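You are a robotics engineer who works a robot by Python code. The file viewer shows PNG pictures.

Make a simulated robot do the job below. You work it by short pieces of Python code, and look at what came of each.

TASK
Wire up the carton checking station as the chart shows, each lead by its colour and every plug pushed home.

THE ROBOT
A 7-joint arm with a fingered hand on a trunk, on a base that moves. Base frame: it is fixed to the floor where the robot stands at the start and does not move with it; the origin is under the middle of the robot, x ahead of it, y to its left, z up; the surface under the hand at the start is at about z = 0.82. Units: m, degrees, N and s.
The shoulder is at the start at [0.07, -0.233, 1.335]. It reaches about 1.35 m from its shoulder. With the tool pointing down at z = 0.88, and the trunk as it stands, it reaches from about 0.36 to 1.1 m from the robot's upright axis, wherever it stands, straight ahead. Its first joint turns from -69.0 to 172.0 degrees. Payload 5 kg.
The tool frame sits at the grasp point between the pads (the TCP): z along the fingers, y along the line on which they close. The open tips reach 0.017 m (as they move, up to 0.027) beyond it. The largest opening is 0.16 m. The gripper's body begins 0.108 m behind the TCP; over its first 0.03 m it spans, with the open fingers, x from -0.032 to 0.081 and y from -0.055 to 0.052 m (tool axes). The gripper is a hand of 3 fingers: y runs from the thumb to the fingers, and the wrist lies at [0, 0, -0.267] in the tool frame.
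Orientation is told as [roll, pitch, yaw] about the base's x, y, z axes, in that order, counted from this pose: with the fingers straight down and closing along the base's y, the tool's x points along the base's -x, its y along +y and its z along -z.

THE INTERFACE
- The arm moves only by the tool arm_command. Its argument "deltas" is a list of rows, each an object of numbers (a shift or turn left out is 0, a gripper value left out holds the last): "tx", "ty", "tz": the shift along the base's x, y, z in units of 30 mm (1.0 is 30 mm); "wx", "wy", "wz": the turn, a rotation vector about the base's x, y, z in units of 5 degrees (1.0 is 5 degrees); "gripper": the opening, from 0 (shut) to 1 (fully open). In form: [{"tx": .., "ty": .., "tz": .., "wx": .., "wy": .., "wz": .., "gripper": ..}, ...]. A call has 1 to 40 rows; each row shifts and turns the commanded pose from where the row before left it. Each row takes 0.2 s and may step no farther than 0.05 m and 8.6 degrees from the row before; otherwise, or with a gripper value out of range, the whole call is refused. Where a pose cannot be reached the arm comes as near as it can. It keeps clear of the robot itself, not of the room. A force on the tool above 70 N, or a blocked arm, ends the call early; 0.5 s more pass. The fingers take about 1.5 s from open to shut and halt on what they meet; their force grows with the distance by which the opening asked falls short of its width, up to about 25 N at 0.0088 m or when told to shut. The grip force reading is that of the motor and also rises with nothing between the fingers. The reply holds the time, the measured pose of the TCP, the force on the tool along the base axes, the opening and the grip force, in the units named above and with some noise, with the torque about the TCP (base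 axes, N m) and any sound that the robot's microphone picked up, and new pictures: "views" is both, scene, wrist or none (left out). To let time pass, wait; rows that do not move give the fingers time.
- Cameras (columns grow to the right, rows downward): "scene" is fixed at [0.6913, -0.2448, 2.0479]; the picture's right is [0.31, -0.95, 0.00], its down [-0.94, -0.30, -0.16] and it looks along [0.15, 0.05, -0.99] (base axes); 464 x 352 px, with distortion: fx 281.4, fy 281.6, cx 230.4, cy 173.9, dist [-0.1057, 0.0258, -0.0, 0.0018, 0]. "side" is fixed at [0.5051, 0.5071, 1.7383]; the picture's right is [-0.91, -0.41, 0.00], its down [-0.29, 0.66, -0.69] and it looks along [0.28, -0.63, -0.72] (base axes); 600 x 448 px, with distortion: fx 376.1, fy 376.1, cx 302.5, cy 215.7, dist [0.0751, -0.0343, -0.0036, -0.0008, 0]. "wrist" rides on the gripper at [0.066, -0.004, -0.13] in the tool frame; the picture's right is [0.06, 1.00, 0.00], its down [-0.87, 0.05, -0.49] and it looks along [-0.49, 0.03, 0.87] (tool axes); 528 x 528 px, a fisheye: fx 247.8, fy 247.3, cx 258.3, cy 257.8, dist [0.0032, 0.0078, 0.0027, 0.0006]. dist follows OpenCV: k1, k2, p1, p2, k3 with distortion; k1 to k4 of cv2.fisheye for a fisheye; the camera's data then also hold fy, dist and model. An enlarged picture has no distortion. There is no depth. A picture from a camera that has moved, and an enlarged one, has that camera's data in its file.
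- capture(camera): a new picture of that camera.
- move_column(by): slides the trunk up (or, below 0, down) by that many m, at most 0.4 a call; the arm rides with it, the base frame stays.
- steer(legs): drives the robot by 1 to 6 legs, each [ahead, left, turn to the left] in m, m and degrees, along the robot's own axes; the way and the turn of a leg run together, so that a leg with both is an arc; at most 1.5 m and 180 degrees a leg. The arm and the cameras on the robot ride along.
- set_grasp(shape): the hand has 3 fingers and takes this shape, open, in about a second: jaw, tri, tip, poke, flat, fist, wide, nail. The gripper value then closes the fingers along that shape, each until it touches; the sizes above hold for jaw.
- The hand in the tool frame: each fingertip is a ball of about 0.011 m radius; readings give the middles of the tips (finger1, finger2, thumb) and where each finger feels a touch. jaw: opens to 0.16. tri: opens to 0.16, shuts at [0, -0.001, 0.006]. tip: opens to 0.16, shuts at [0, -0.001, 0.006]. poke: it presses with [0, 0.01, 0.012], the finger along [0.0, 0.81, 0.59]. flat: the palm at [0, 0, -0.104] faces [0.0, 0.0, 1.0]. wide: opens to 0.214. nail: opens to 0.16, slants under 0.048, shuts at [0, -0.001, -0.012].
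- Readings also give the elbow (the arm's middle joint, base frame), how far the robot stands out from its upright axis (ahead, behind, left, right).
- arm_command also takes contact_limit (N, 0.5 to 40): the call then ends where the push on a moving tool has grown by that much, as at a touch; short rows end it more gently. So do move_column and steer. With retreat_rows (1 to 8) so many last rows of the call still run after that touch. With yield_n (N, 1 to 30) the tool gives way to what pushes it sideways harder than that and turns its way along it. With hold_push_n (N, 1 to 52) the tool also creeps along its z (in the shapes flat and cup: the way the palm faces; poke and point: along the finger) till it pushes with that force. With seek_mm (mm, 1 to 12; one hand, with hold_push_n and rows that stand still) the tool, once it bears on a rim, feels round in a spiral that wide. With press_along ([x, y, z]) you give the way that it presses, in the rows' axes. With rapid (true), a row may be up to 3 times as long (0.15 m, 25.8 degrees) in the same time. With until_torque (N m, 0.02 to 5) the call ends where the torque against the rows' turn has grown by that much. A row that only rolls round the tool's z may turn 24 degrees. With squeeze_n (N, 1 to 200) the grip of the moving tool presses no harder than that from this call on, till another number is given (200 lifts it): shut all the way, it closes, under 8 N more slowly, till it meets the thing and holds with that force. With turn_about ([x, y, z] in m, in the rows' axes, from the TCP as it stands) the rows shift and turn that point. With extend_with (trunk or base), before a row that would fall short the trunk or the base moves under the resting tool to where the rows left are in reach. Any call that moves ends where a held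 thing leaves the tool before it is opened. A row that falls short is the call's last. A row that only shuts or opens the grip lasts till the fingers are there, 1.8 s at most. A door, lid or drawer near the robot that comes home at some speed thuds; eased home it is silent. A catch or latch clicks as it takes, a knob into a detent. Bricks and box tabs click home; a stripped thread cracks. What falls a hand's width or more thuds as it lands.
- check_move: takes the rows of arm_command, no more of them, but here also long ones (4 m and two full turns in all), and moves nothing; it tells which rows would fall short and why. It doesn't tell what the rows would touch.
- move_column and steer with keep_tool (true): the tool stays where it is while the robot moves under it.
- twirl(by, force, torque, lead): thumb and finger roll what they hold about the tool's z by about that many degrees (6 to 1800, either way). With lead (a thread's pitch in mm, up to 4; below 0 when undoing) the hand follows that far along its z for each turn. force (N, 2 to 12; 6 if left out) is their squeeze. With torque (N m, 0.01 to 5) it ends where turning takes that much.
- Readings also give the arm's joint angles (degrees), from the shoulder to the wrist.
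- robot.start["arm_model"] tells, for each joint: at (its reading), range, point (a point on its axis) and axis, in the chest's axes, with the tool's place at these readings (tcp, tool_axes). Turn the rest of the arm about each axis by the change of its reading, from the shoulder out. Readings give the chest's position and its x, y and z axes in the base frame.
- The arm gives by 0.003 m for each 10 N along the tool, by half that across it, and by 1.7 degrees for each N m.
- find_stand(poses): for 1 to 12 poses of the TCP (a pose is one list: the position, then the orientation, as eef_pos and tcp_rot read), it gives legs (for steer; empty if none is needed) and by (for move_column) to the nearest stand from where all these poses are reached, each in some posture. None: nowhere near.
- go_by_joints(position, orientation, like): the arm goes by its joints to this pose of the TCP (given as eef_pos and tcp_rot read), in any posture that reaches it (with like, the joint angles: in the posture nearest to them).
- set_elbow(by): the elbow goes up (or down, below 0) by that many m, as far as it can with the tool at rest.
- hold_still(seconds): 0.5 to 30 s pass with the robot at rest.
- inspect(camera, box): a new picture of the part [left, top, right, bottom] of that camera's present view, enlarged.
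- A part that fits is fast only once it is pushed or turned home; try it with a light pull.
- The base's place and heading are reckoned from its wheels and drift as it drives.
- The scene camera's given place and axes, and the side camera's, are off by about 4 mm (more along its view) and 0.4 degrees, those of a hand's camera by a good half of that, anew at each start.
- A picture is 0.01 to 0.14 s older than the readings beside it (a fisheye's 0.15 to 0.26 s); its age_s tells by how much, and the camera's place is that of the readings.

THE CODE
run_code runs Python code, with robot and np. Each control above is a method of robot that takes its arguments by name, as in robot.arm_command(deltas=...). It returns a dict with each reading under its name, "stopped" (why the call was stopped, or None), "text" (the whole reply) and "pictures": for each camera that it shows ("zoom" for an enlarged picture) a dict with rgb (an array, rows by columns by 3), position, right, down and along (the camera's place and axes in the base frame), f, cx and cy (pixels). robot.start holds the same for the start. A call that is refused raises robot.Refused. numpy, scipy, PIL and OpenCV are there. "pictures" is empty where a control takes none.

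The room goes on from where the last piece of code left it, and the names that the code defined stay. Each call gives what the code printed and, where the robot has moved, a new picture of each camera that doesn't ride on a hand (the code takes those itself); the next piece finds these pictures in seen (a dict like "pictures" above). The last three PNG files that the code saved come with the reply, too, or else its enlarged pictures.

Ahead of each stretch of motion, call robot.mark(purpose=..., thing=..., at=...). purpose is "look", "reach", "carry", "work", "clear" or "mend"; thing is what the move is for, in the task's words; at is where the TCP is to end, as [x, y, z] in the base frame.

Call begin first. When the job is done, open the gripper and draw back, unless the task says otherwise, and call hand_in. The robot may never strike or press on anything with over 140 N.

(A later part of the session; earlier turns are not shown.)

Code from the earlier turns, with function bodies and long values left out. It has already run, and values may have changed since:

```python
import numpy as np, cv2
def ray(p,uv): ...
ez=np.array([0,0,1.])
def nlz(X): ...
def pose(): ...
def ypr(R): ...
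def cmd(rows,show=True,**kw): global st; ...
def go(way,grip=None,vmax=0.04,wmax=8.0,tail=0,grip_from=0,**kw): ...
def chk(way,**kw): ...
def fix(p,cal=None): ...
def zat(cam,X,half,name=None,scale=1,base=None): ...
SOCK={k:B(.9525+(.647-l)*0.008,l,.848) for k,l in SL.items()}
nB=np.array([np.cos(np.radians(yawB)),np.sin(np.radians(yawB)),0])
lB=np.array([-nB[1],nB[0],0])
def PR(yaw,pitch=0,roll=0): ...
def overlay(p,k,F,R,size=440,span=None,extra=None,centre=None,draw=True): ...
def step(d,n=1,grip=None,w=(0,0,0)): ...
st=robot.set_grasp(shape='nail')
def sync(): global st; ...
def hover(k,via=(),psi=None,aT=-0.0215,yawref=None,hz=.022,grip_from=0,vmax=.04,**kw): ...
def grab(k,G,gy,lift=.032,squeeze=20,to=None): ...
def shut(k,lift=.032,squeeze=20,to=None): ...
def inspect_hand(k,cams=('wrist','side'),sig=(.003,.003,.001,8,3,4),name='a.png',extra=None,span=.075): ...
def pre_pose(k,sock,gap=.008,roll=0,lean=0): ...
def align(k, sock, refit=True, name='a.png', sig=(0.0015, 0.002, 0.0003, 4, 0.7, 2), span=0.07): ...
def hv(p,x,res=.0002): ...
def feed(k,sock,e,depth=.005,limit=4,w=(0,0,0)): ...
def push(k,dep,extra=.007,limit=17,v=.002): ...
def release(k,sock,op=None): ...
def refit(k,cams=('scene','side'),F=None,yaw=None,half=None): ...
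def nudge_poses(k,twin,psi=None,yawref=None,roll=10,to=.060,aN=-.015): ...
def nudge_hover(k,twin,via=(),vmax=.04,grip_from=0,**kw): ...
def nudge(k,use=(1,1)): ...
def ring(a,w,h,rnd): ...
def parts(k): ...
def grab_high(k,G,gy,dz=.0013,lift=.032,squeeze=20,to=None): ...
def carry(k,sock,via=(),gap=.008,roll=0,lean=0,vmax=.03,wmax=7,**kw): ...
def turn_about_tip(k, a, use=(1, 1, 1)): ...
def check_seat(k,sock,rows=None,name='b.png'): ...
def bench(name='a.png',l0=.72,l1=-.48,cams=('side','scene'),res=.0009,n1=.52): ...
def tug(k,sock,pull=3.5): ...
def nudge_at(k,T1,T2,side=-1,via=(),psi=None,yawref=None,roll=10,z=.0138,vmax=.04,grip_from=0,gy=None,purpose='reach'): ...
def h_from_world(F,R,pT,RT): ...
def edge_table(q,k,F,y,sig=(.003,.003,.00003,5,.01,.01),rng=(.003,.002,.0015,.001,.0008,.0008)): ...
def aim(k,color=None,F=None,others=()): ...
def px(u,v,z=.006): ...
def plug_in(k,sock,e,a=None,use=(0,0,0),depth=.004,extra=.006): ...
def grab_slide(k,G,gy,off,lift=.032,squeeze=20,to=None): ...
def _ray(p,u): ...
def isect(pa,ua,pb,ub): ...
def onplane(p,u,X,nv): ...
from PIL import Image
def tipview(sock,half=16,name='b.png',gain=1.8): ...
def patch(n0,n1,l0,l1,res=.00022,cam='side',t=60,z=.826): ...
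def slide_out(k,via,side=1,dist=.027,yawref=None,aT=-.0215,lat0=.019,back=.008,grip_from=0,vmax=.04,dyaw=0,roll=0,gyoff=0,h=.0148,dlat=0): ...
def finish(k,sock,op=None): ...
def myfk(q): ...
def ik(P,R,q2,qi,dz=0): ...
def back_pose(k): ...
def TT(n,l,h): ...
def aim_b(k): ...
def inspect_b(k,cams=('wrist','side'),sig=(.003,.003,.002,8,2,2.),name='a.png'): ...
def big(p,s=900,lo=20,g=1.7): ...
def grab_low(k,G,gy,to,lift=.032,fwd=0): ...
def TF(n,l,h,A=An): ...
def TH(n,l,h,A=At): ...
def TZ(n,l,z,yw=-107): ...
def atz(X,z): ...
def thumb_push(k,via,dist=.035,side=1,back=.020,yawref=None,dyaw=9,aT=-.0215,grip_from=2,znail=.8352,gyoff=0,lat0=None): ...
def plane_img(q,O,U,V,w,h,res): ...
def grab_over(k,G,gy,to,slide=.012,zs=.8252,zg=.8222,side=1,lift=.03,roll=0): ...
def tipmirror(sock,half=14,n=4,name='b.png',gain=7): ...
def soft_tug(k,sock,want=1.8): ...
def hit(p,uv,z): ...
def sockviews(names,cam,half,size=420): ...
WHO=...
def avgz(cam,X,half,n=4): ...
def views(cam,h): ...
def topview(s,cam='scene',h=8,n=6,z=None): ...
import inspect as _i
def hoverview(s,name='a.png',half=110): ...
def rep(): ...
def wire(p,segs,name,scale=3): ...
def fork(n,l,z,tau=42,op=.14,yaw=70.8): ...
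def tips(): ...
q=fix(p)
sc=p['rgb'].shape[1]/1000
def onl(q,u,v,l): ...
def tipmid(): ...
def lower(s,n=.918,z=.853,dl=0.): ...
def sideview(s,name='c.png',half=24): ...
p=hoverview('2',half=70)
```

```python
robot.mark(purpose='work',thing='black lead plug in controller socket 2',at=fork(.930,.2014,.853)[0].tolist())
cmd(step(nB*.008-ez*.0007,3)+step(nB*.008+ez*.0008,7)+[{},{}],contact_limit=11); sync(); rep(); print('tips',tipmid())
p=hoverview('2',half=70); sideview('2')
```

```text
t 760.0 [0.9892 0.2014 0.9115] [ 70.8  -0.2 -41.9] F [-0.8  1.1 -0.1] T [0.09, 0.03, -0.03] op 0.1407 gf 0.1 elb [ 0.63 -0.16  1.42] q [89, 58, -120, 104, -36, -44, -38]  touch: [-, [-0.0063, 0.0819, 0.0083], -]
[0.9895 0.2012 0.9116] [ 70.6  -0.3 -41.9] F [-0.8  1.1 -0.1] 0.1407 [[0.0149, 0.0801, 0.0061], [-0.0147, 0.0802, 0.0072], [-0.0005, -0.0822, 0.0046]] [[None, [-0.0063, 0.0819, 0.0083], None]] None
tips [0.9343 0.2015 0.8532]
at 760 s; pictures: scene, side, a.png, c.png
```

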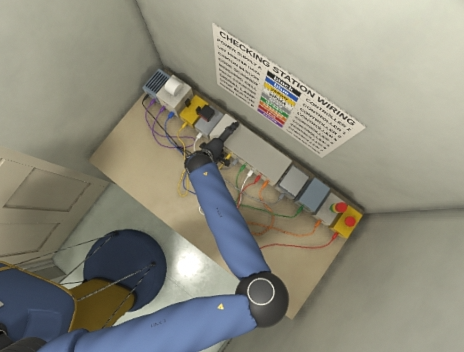

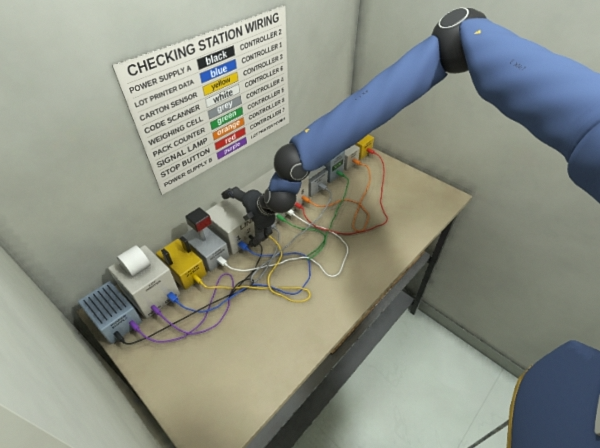

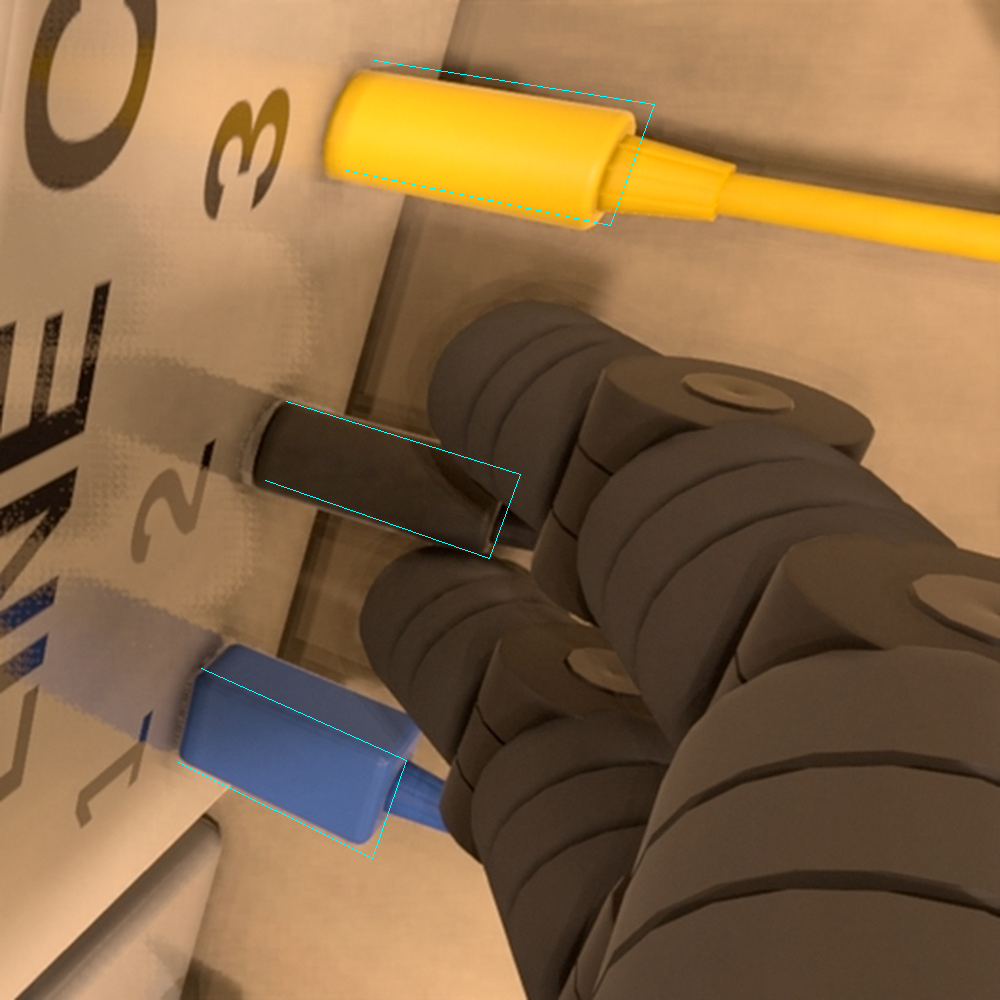

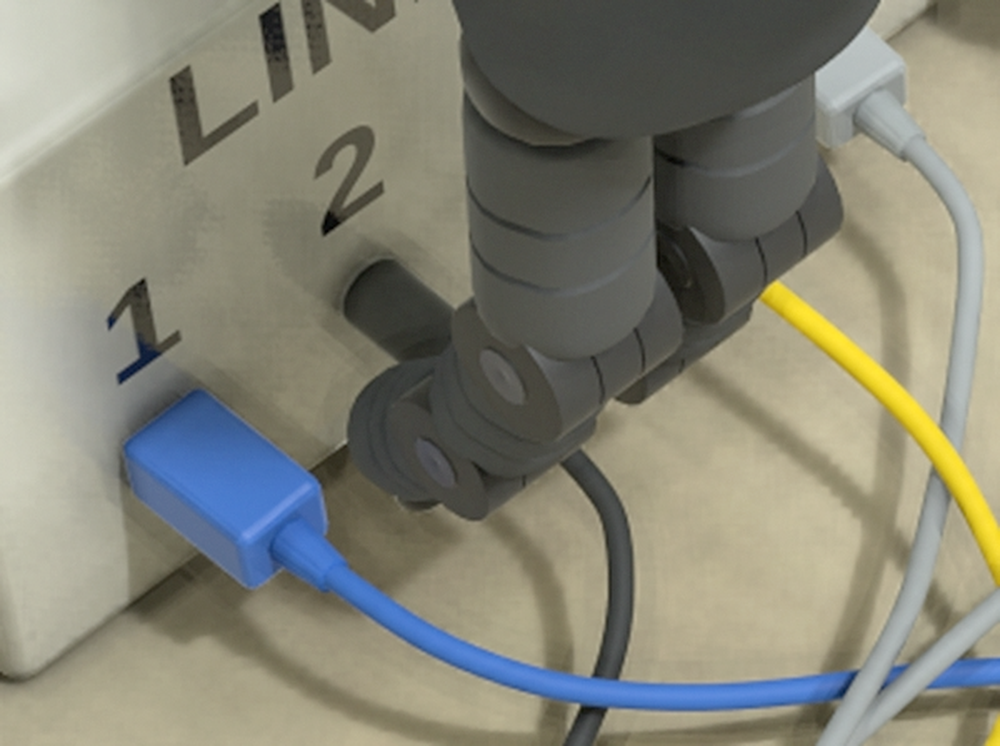

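```python
out=[]
for s in ['1','2']:
    p=avgz('side',SOCK[s]-nB*.016,12,4); p['rgb']=np.clip((p['rgb']/255.)**.7*300-15,0,255).astype(np.uint8)
    out.append(overlay(p,WHO[s],SOCK[s],PR(-19.2),size=520,span=.065))
Image.fromarray(np.hstack(out)).save('a.png')
out=[]
for s in ['1','2','3']:
    p=avgz('wrist',SOCK[s]-nB*.016,45,2); p['rgb']=np.clip((p['rgb']/255.)**.7*300-15,0,255).astype(np.uint8)
    out.append(overlay(p,WHO[s],SOCK[s],PR(-19.2),size=520,span=.06))
Image.fromarray(np.hstack(out)).save('b.png')
```

```text
at 760 s; pictures: a.png, b.png
```

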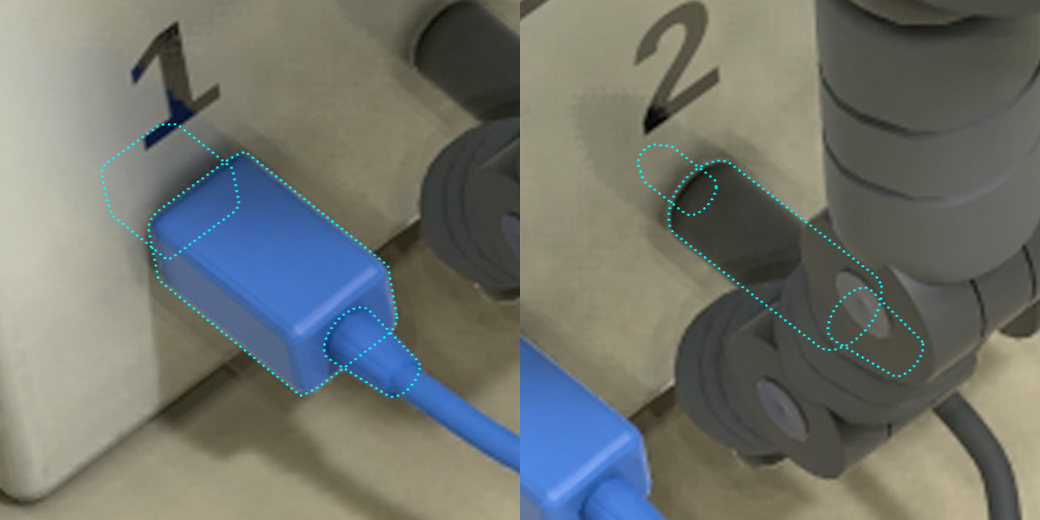

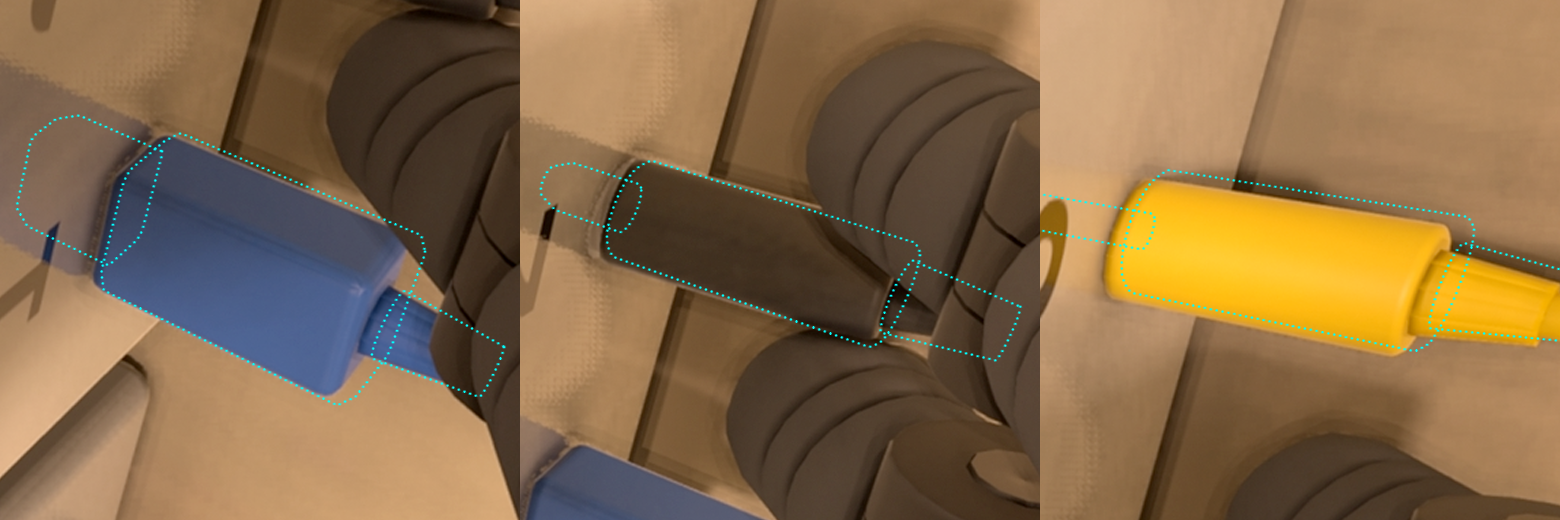

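```python
P,R=pose(); tl=R@np.array(st['fingertips'][1])
cmd(step(lB*.0008-ez*.001,6,w=(0,0,-30))+[{},{}],turn_about=tl.tolist(),contact_limit=4); sync(); rep(); print('tips',tips())
p=hoverview('2',half=70); sideview('2')
```

```text
t 762.1 [0.9746 0.1764 0.9115] [ 41.   -0.1 -42.2] F [ 0.3 -0.4 -0. ] T [0.02, 0.04, 0.0] op 0.139 gf 0.0 elb [ 0.67 -0.07  1.39] q [85, 47, -112, 98, -74, -48, 14]  touch: [[0.0062, 0.0835, 0.0075], [-0.007, 0.0779, 0.0102], -]
[0.9753 0.1772 0.9115] [ 41.   -0.1 -42.1] F [ 0.3 -0.4 -0. ] 0.139 [[0.0149, 0.0801, 0.0075], [-0.0147, 0.0799, 0.0062], [-0.0005, -0.0822, 0.0046]] [[[0.0062, 0.0835, 0.0075], [-0.007, 0.0779, 0.0102], None]] None
tips [array([0.9207, 0.1915, 0.8522]), array([0.9348, 0.2175, 0.8534]), array([1.031 , 0.1457, 0.9632])]
at 762 s; pictures: scene, side, a.png, c.png
```

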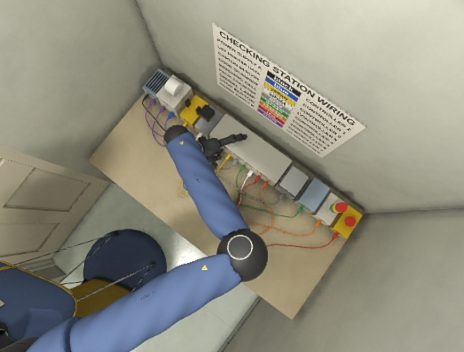

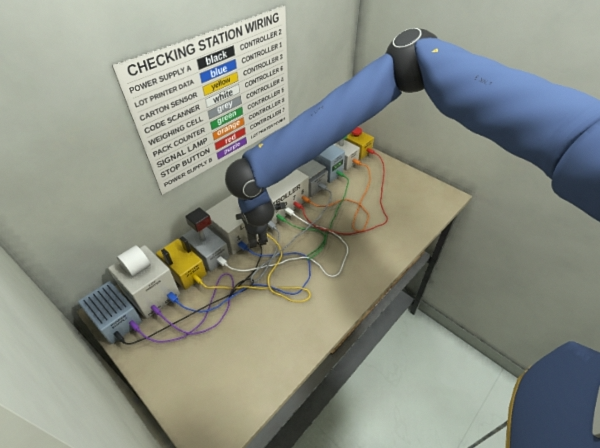

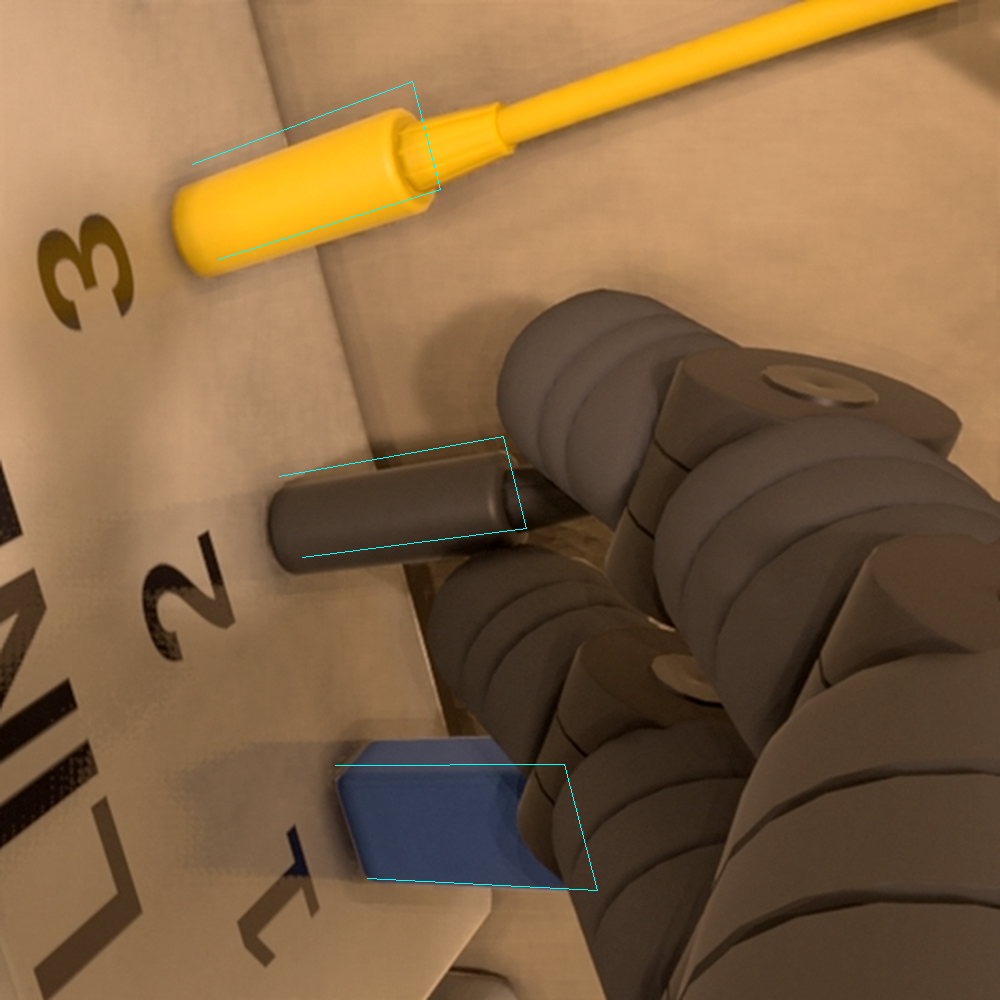

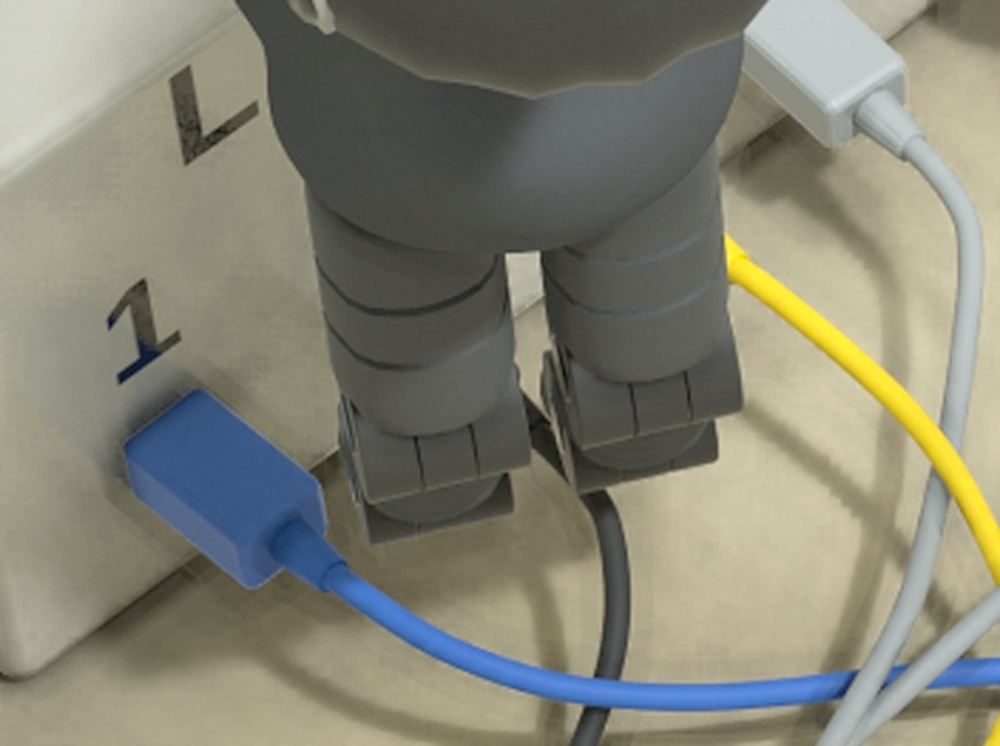

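```python
cmd(step(nB*.004,2)+step(nB*.007+ez*.0005,6)+[{},{}],contact_limit=11); sync(); rep(); print('tips',tips())
p=hoverview('2',half=60); sideview('2')
```

```text
t 764.5 [0.9837 0.1756 0.9124] [ 41.   -0.1 -41.7] F [-2.5  1.7  0.9] T [0.13, 0.1, 0.05] op 0.1406 gf 0.0 elb [ 0.68 -0.07  1.39] q [86, 47, -112, 97, -73, -48, 11]  touch: [[0.0058, 0.0846, 0.007], [-0.0082, 0.079, 0.0094], -]
[0.9842 0.176  0.9123] [ 40.9  -0.1 -41.8] F [-2.5  1.7  0.9] 0.1406 [[0.0149, 0.0801, 0.0075], [-0.0152, 0.0814, 0.0054], [-0.0005, -0.0822, 0.0046]] [[[0.0058, 0.0846, 0.007], [-0.0082, 0.079, 0.0094], None]] None
tips [array([0.9294, 0.1905, 0.8533]), array([0.9423, 0.2178, 0.8541]), array([1.0403, 0.1443, 0.9636])]
at 765 s; pictures: scene, side, a.png, c.png
```

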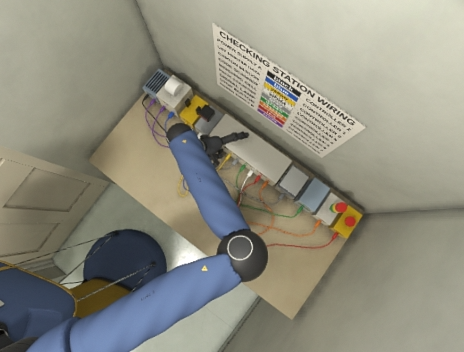

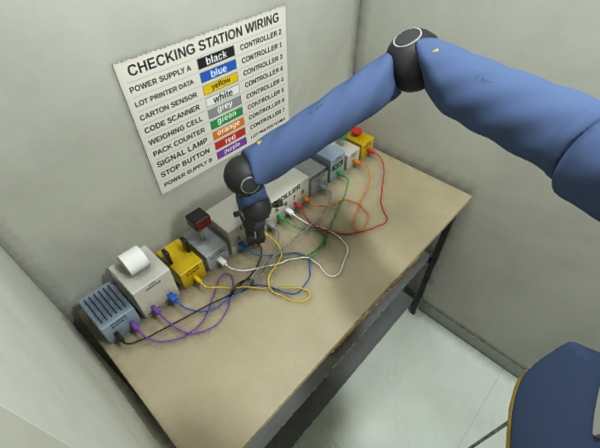

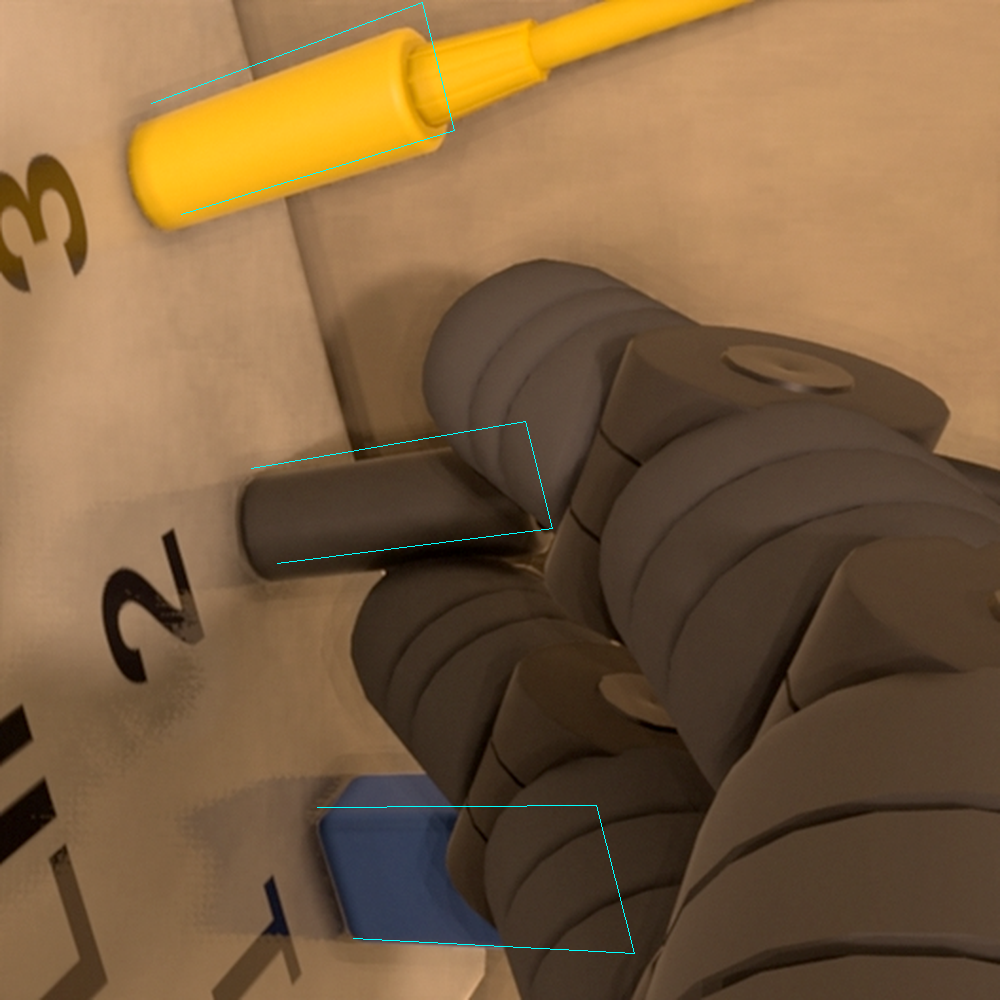

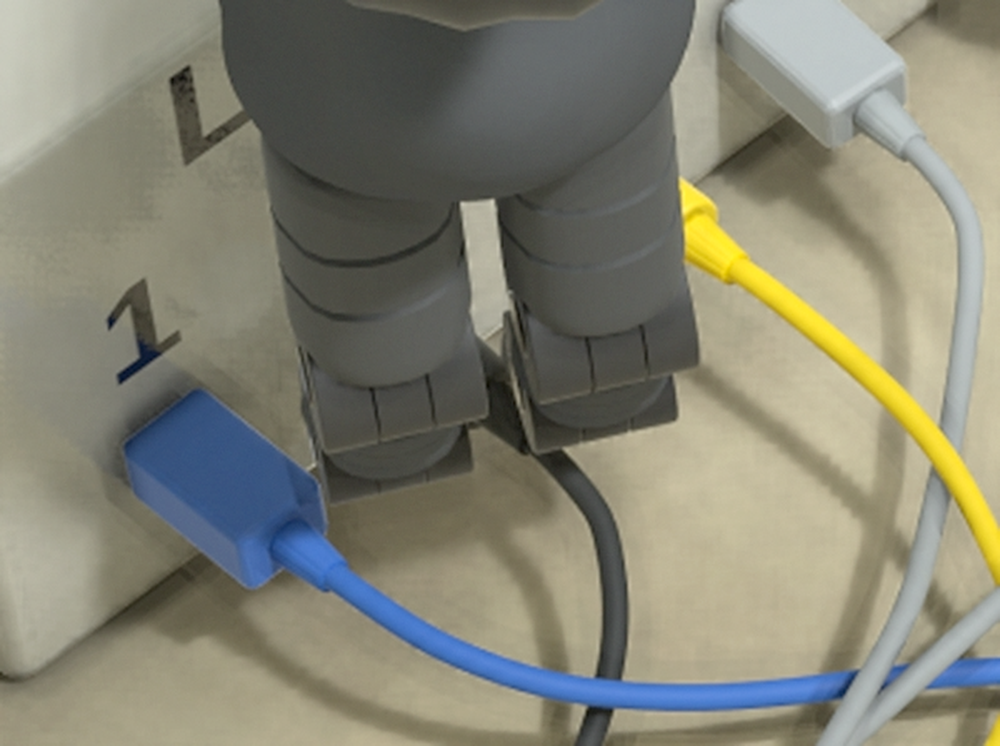

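```python
robot.mark(purpose='mend',thing='grey lead plug in controller socket 4',at=fork(.925,.1214,.852)[0].tolist())
P,R=pose(); A0=tuple(ypr(R))
way=[(P-nB*.010,A0),(P-nB*.014+ez*.018,A0),fork(.912,.175,.884,yaw=54),fork(.915,.1235,.880),fork(.917,.1235,.875)]
chk(way); go(way,vmax=.016,tail=3); sync(); rep(); print('tips',tipmid())
p=hoverview('4',half=80); sideview('4')
```

```text
6 rows; every row is in reach
t 766.6 [0.9729 0.1242 0.9335] [ 70.6   0.1 -42.3] F [-0.   0.3 -0. ] T [-0.03, -0.01, -0.01] op 0.1403 gf 0.1 elb [ 0.57 -0.23  1.42] q [88, 67, -118, 108, -33, -43, -46] 
[0.9737 0.1241 0.9341] [ 70.5   0.1 -42.1] F [-0.   0.3 -0. ] 0.1403 [[0.0149, 0.0801, 0.0075], [-0.0152, 0.0814, 0.0054], [-0.0005, -0.0822, 0.0046]] [] None
tips [0.9181 0.1245 0.8751]
at 767 s; pictures: scene, side, a.png, c.png
```

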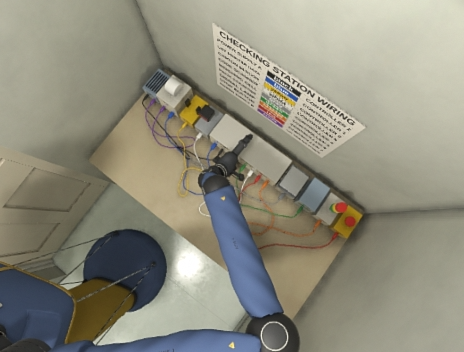

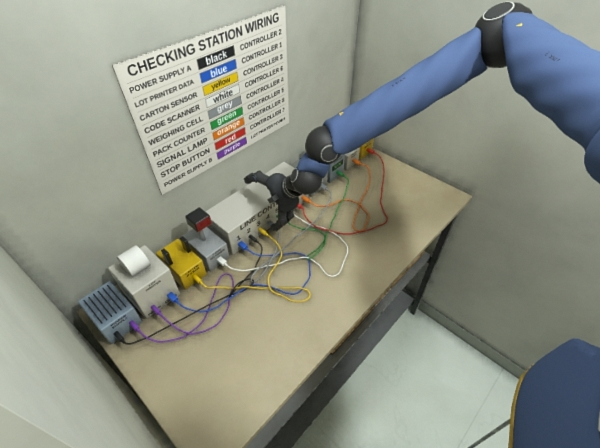

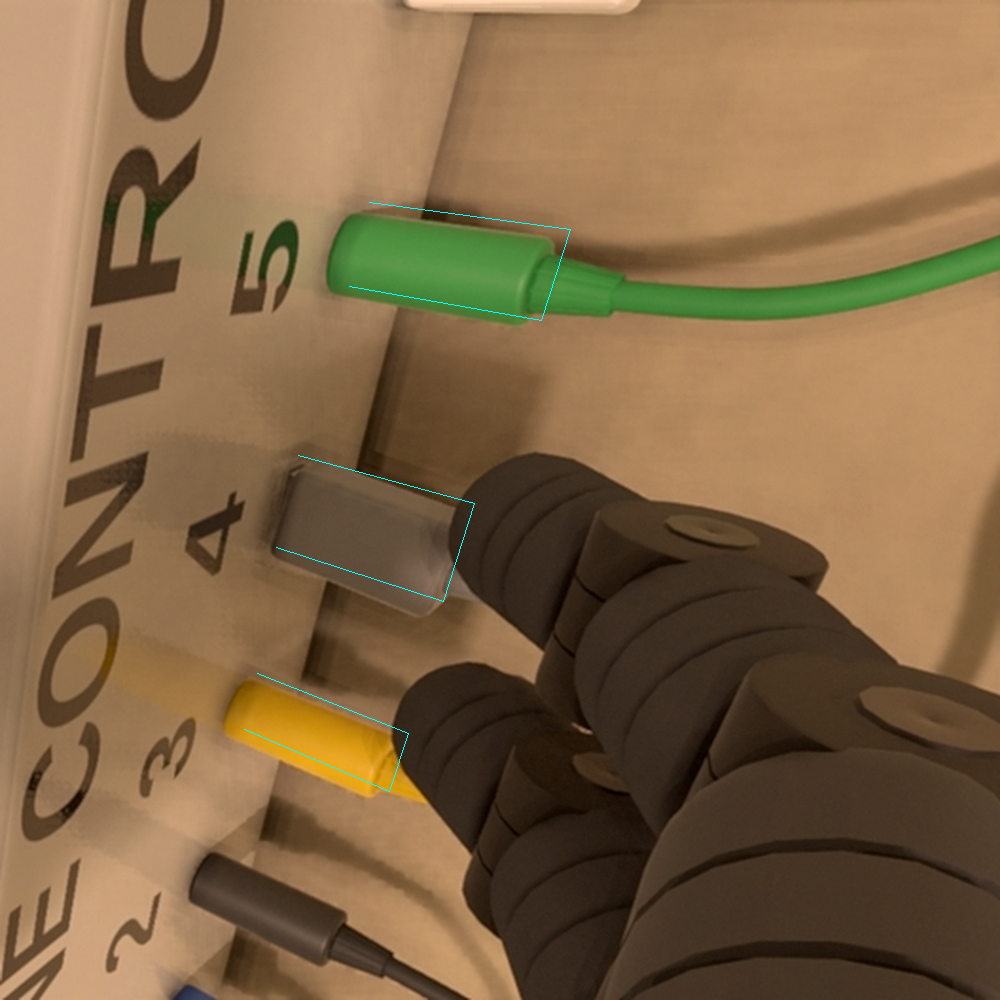

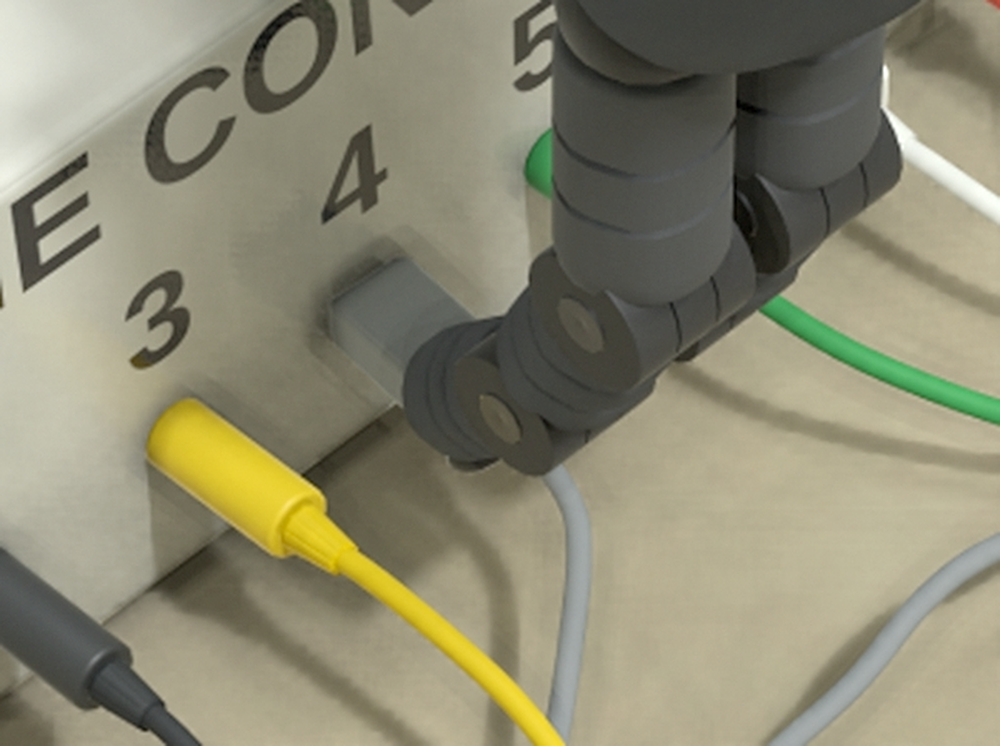

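```python
lower('4',n=.919,z=.852,dl=.0026); p=hoverview('4',half=60)
Image.fromarray(np.hstack([topview(s) for s in ['PD','1','2','3']])).save('b.png')
```

```text
shift mm [  0.9  -0.5 -23.2]
t 768.2 [0.9743 0.1232 0.9097] [ 70.6   0.1 -42.3] F [ 0.4  0.6 -0. ] T [0.02, 0.0, -0.05] op 0.1403 gf 0.0 elb [ 0.57 -0.23  1.41] q [86, 66, -118, 106, -30, -43, -47] 
[0.974  0.1232 0.9098] [ 70.6   0.1 -42.1] F [ 0.4  0.6 -0. ] 0.1403 [[0.0149, 0.0801, 0.0075], [-0.0152, 0.0814, 0.0054], [-0.0005, -0.0822, 0.0046]] [] None
tips [0.9184 0.1235 0.8509]
at 768 s; pictures: scene, side, a.png, b.png
```

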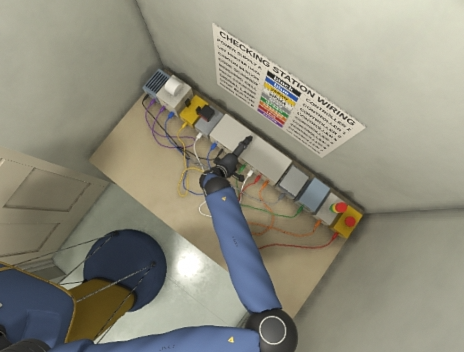

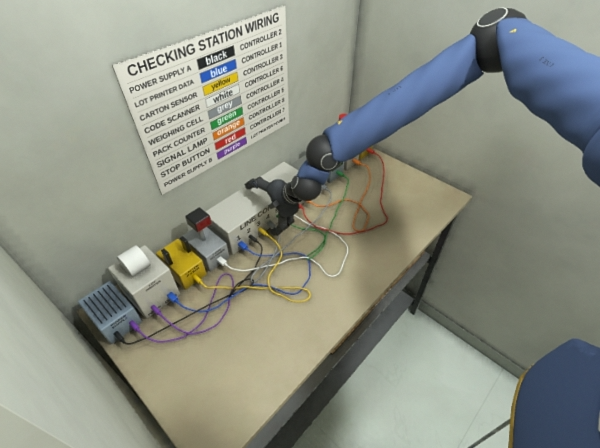

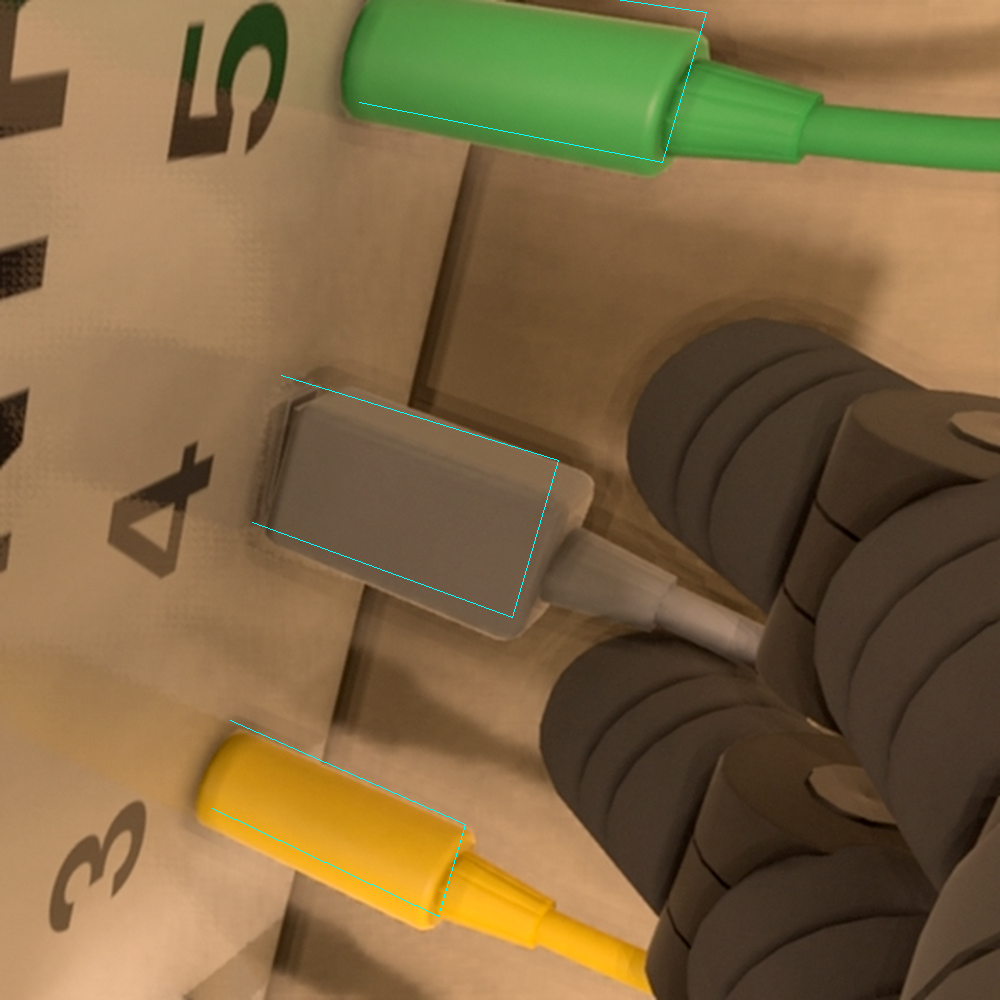

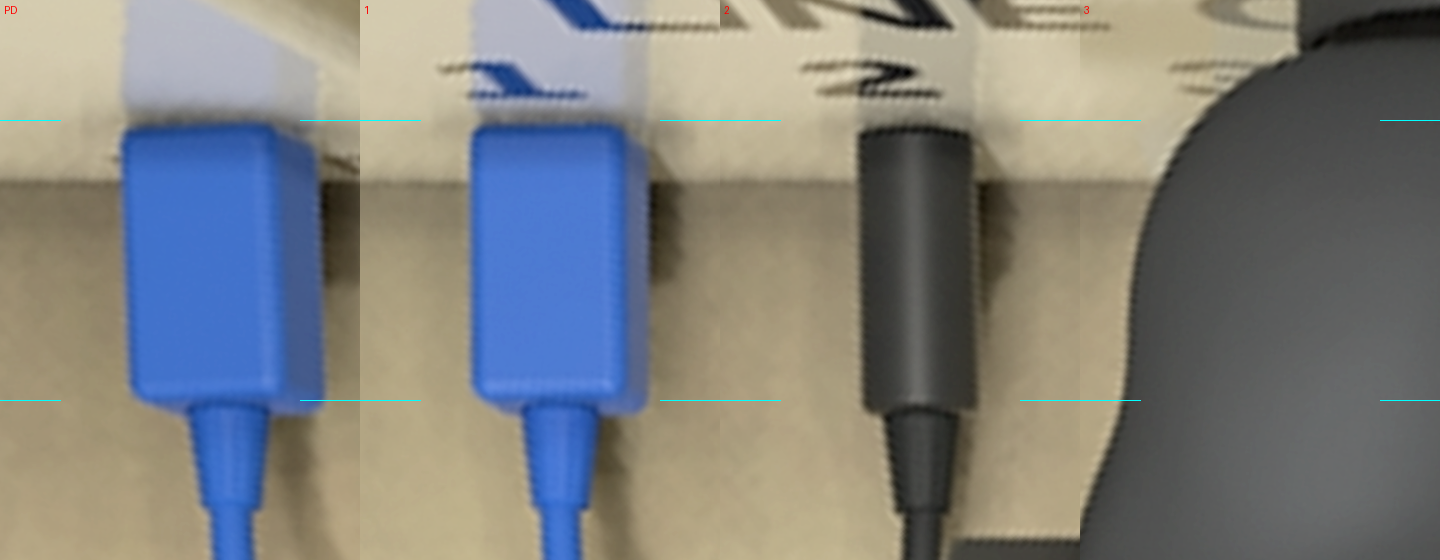

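```python
robot.mark(purpose='work',thing='grey lead plug in controller socket 4',at=fork(.929,.1222,.852)[0].tolist())
cmd(step(nB*.006+ez*.0008,3)+step(nB*.008-lB*.0013+ez*.0008,7)+[{},{}],contact_limit=11); sync(); rep(); print('tips',tipmid())
p=hoverview('4',half=60)
```

```text
t 771.1 [0.9863 0.1233 0.9106] [ 70.7  -0.1 -41.5] F [-6.   2.2  0.5] T [0.29, 0.31, -0.03] op 0.1409 gf 0.1 elb [ 0.58 -0.22  1.41] q [86, 65, -118, 104, -31, -41, -47]  touch: [[0.0058, 0.0791, 0.0078], [-0.0098, 0.079, 0.009], -]
[0.9864 0.1226 0.9105] [ 70.6  -0.1 -41.5] F [-6.   2.2  0.5] 0.1409 [[0.0143, 0.0808, 0.0058], [-0.0157, 0.084, 0.0052], [-0.0005, -0.0822, 0.0046]] [[[0.0058, 0.0791, 0.0078], [-0.0098, 0.079, 0.009], None]] None
tips [0.9284 0.1237 0.8518]
at 771 s; pictures: scene, side, a.png
```

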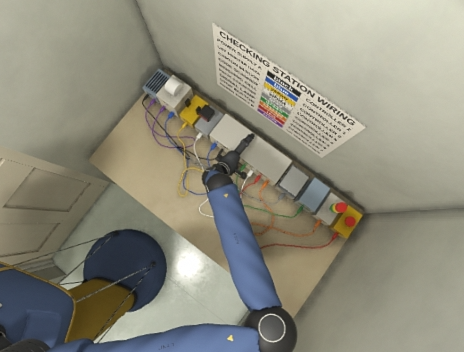

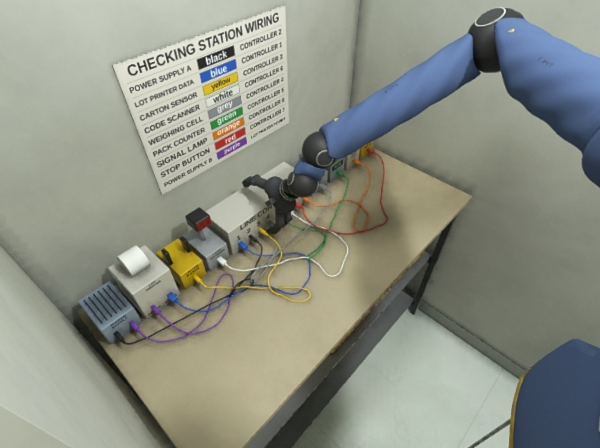

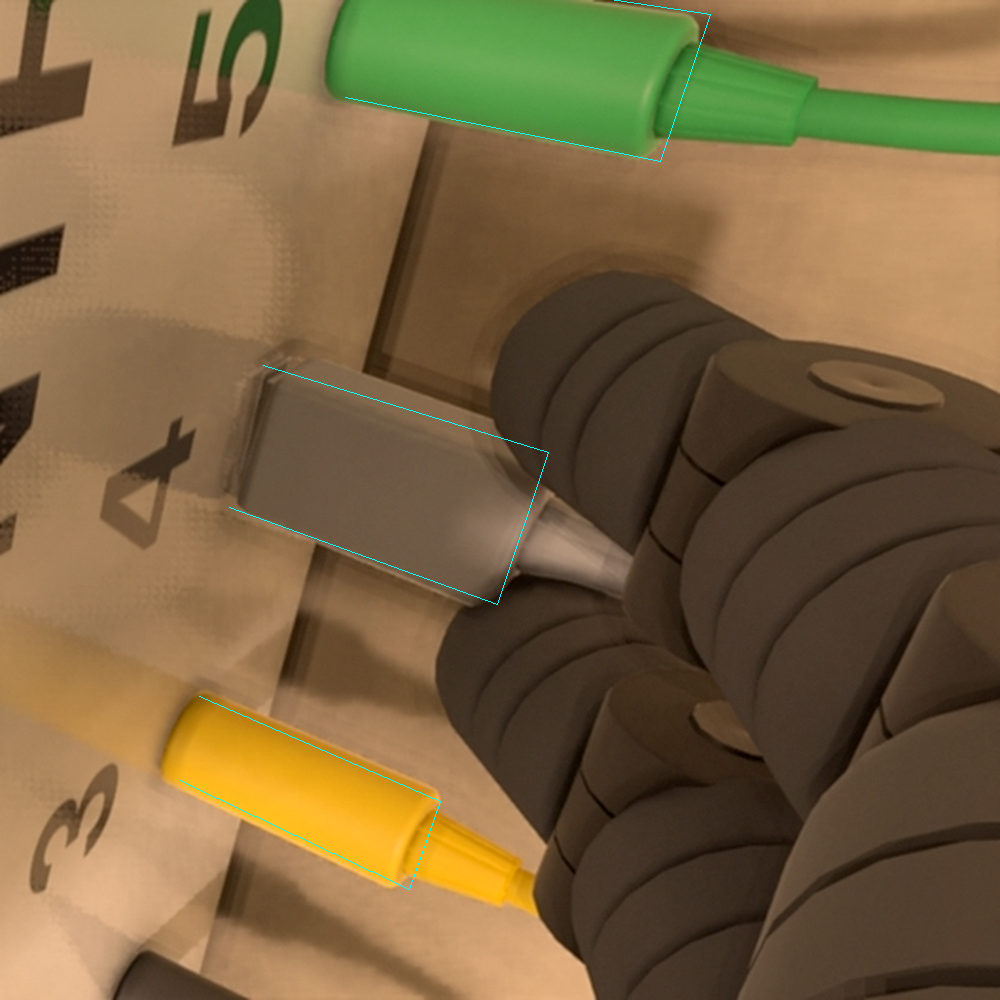

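```python
cmd(step(nB*.0045+lB*.001+ez*.0005,4)+[{},{}],contact_limit=7); sync(); rep(); print('tips',tipmid())
p=hoverview('4',half=60)
```

```text
t 772.8 [0.9882 0.1224 0.9119] [ 70.6  -0.3 -40.7] F [-12.3   2.6   0.5] T [0.41, 0.66, -0.06] op 0.1422 gf 0.1 elb [ 0.58 -0.22  1.41] q [87, 65, -117, 104, -32, -40, -46]  touch: [[0.0066, 0.0807, 0.0063], [-0.0093, 0.0798, 0.0097], -]
[0.9883 0.1228 0.9115] [ 70.6  -0.4 -40.7] F [-12.3   2.6   0.5] 0.1422 [[0.0143, 0.0808, 0.0058], [-0.0154, 0.084, 0.0062], [-0.0005, -0.0822, 0.0046]] [[[0.0066, 0.0807, 0.0063], [-0.0093, 0.0798, 0.0097], None]] None
tips [0.9297 0.124  0.8532]
at 773 s; pictures: scene, side, a.png
```

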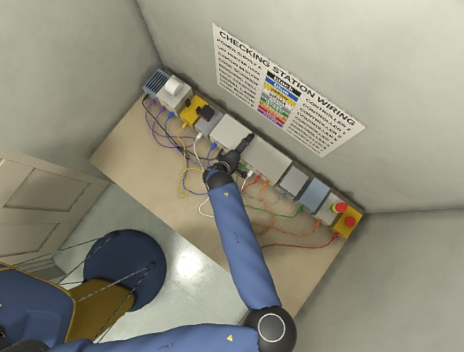

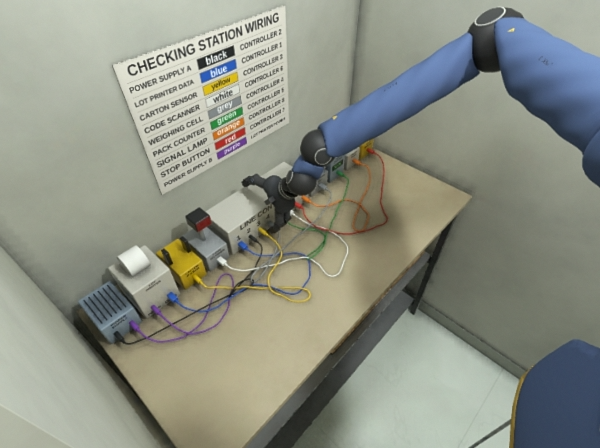

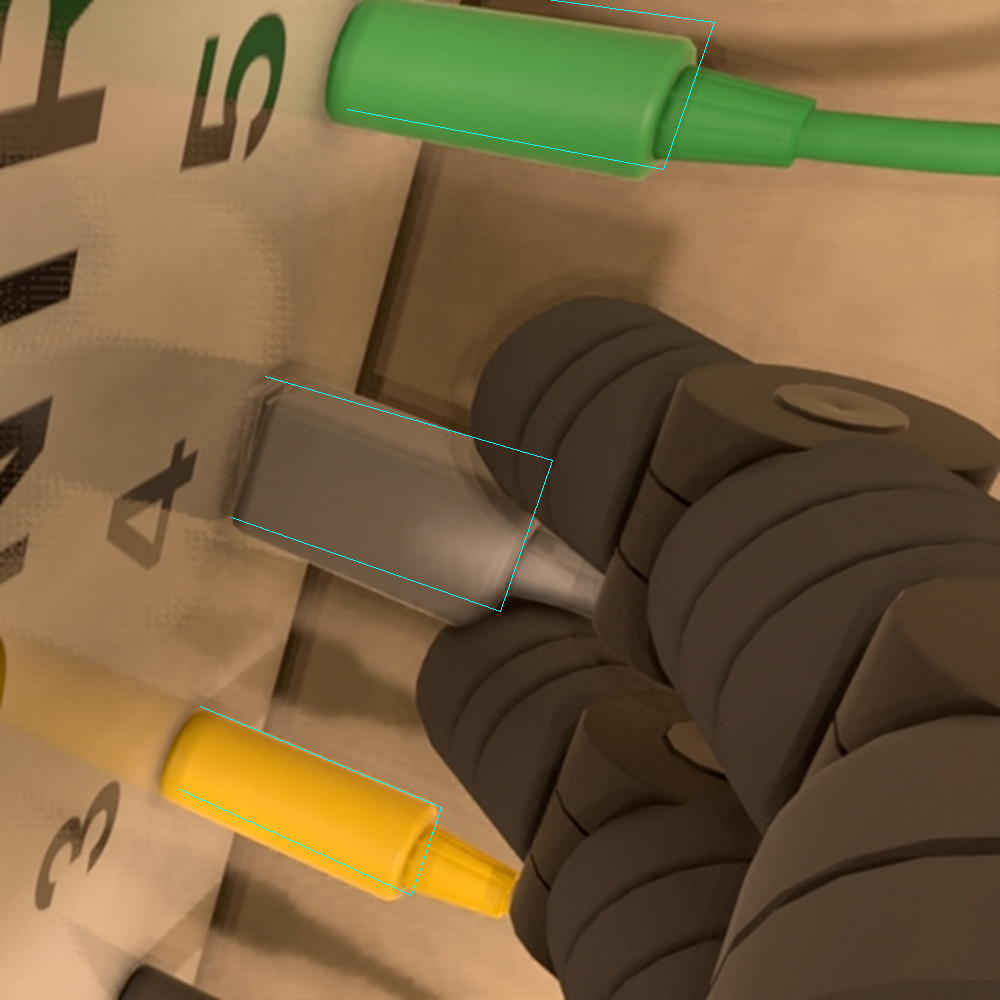

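```python
def closeup(s,cam='wrist',half=28,n=3):
    p=avgz(cam,SOCK[s]-nB*.008,half,n); a=p['rgb'].astype(float); lo,hi=np.percentile(a,[0.5,99.5]); a=np.clip((a-lo)/(hi-lo),0,1)**.9*255
    return np.array(Image.fromarray(a.astype(np.uint8)).resize((700,int(700*a.shape[0]/a.shape[1])),Image.LANCZOS))
Image.fromarray(closeup('4')).save('a.png'); Image.fromarray(closeup('4','side',10,5)).save('b.png')
```

```text
at 773 s; pictures: a.png, b.png
```

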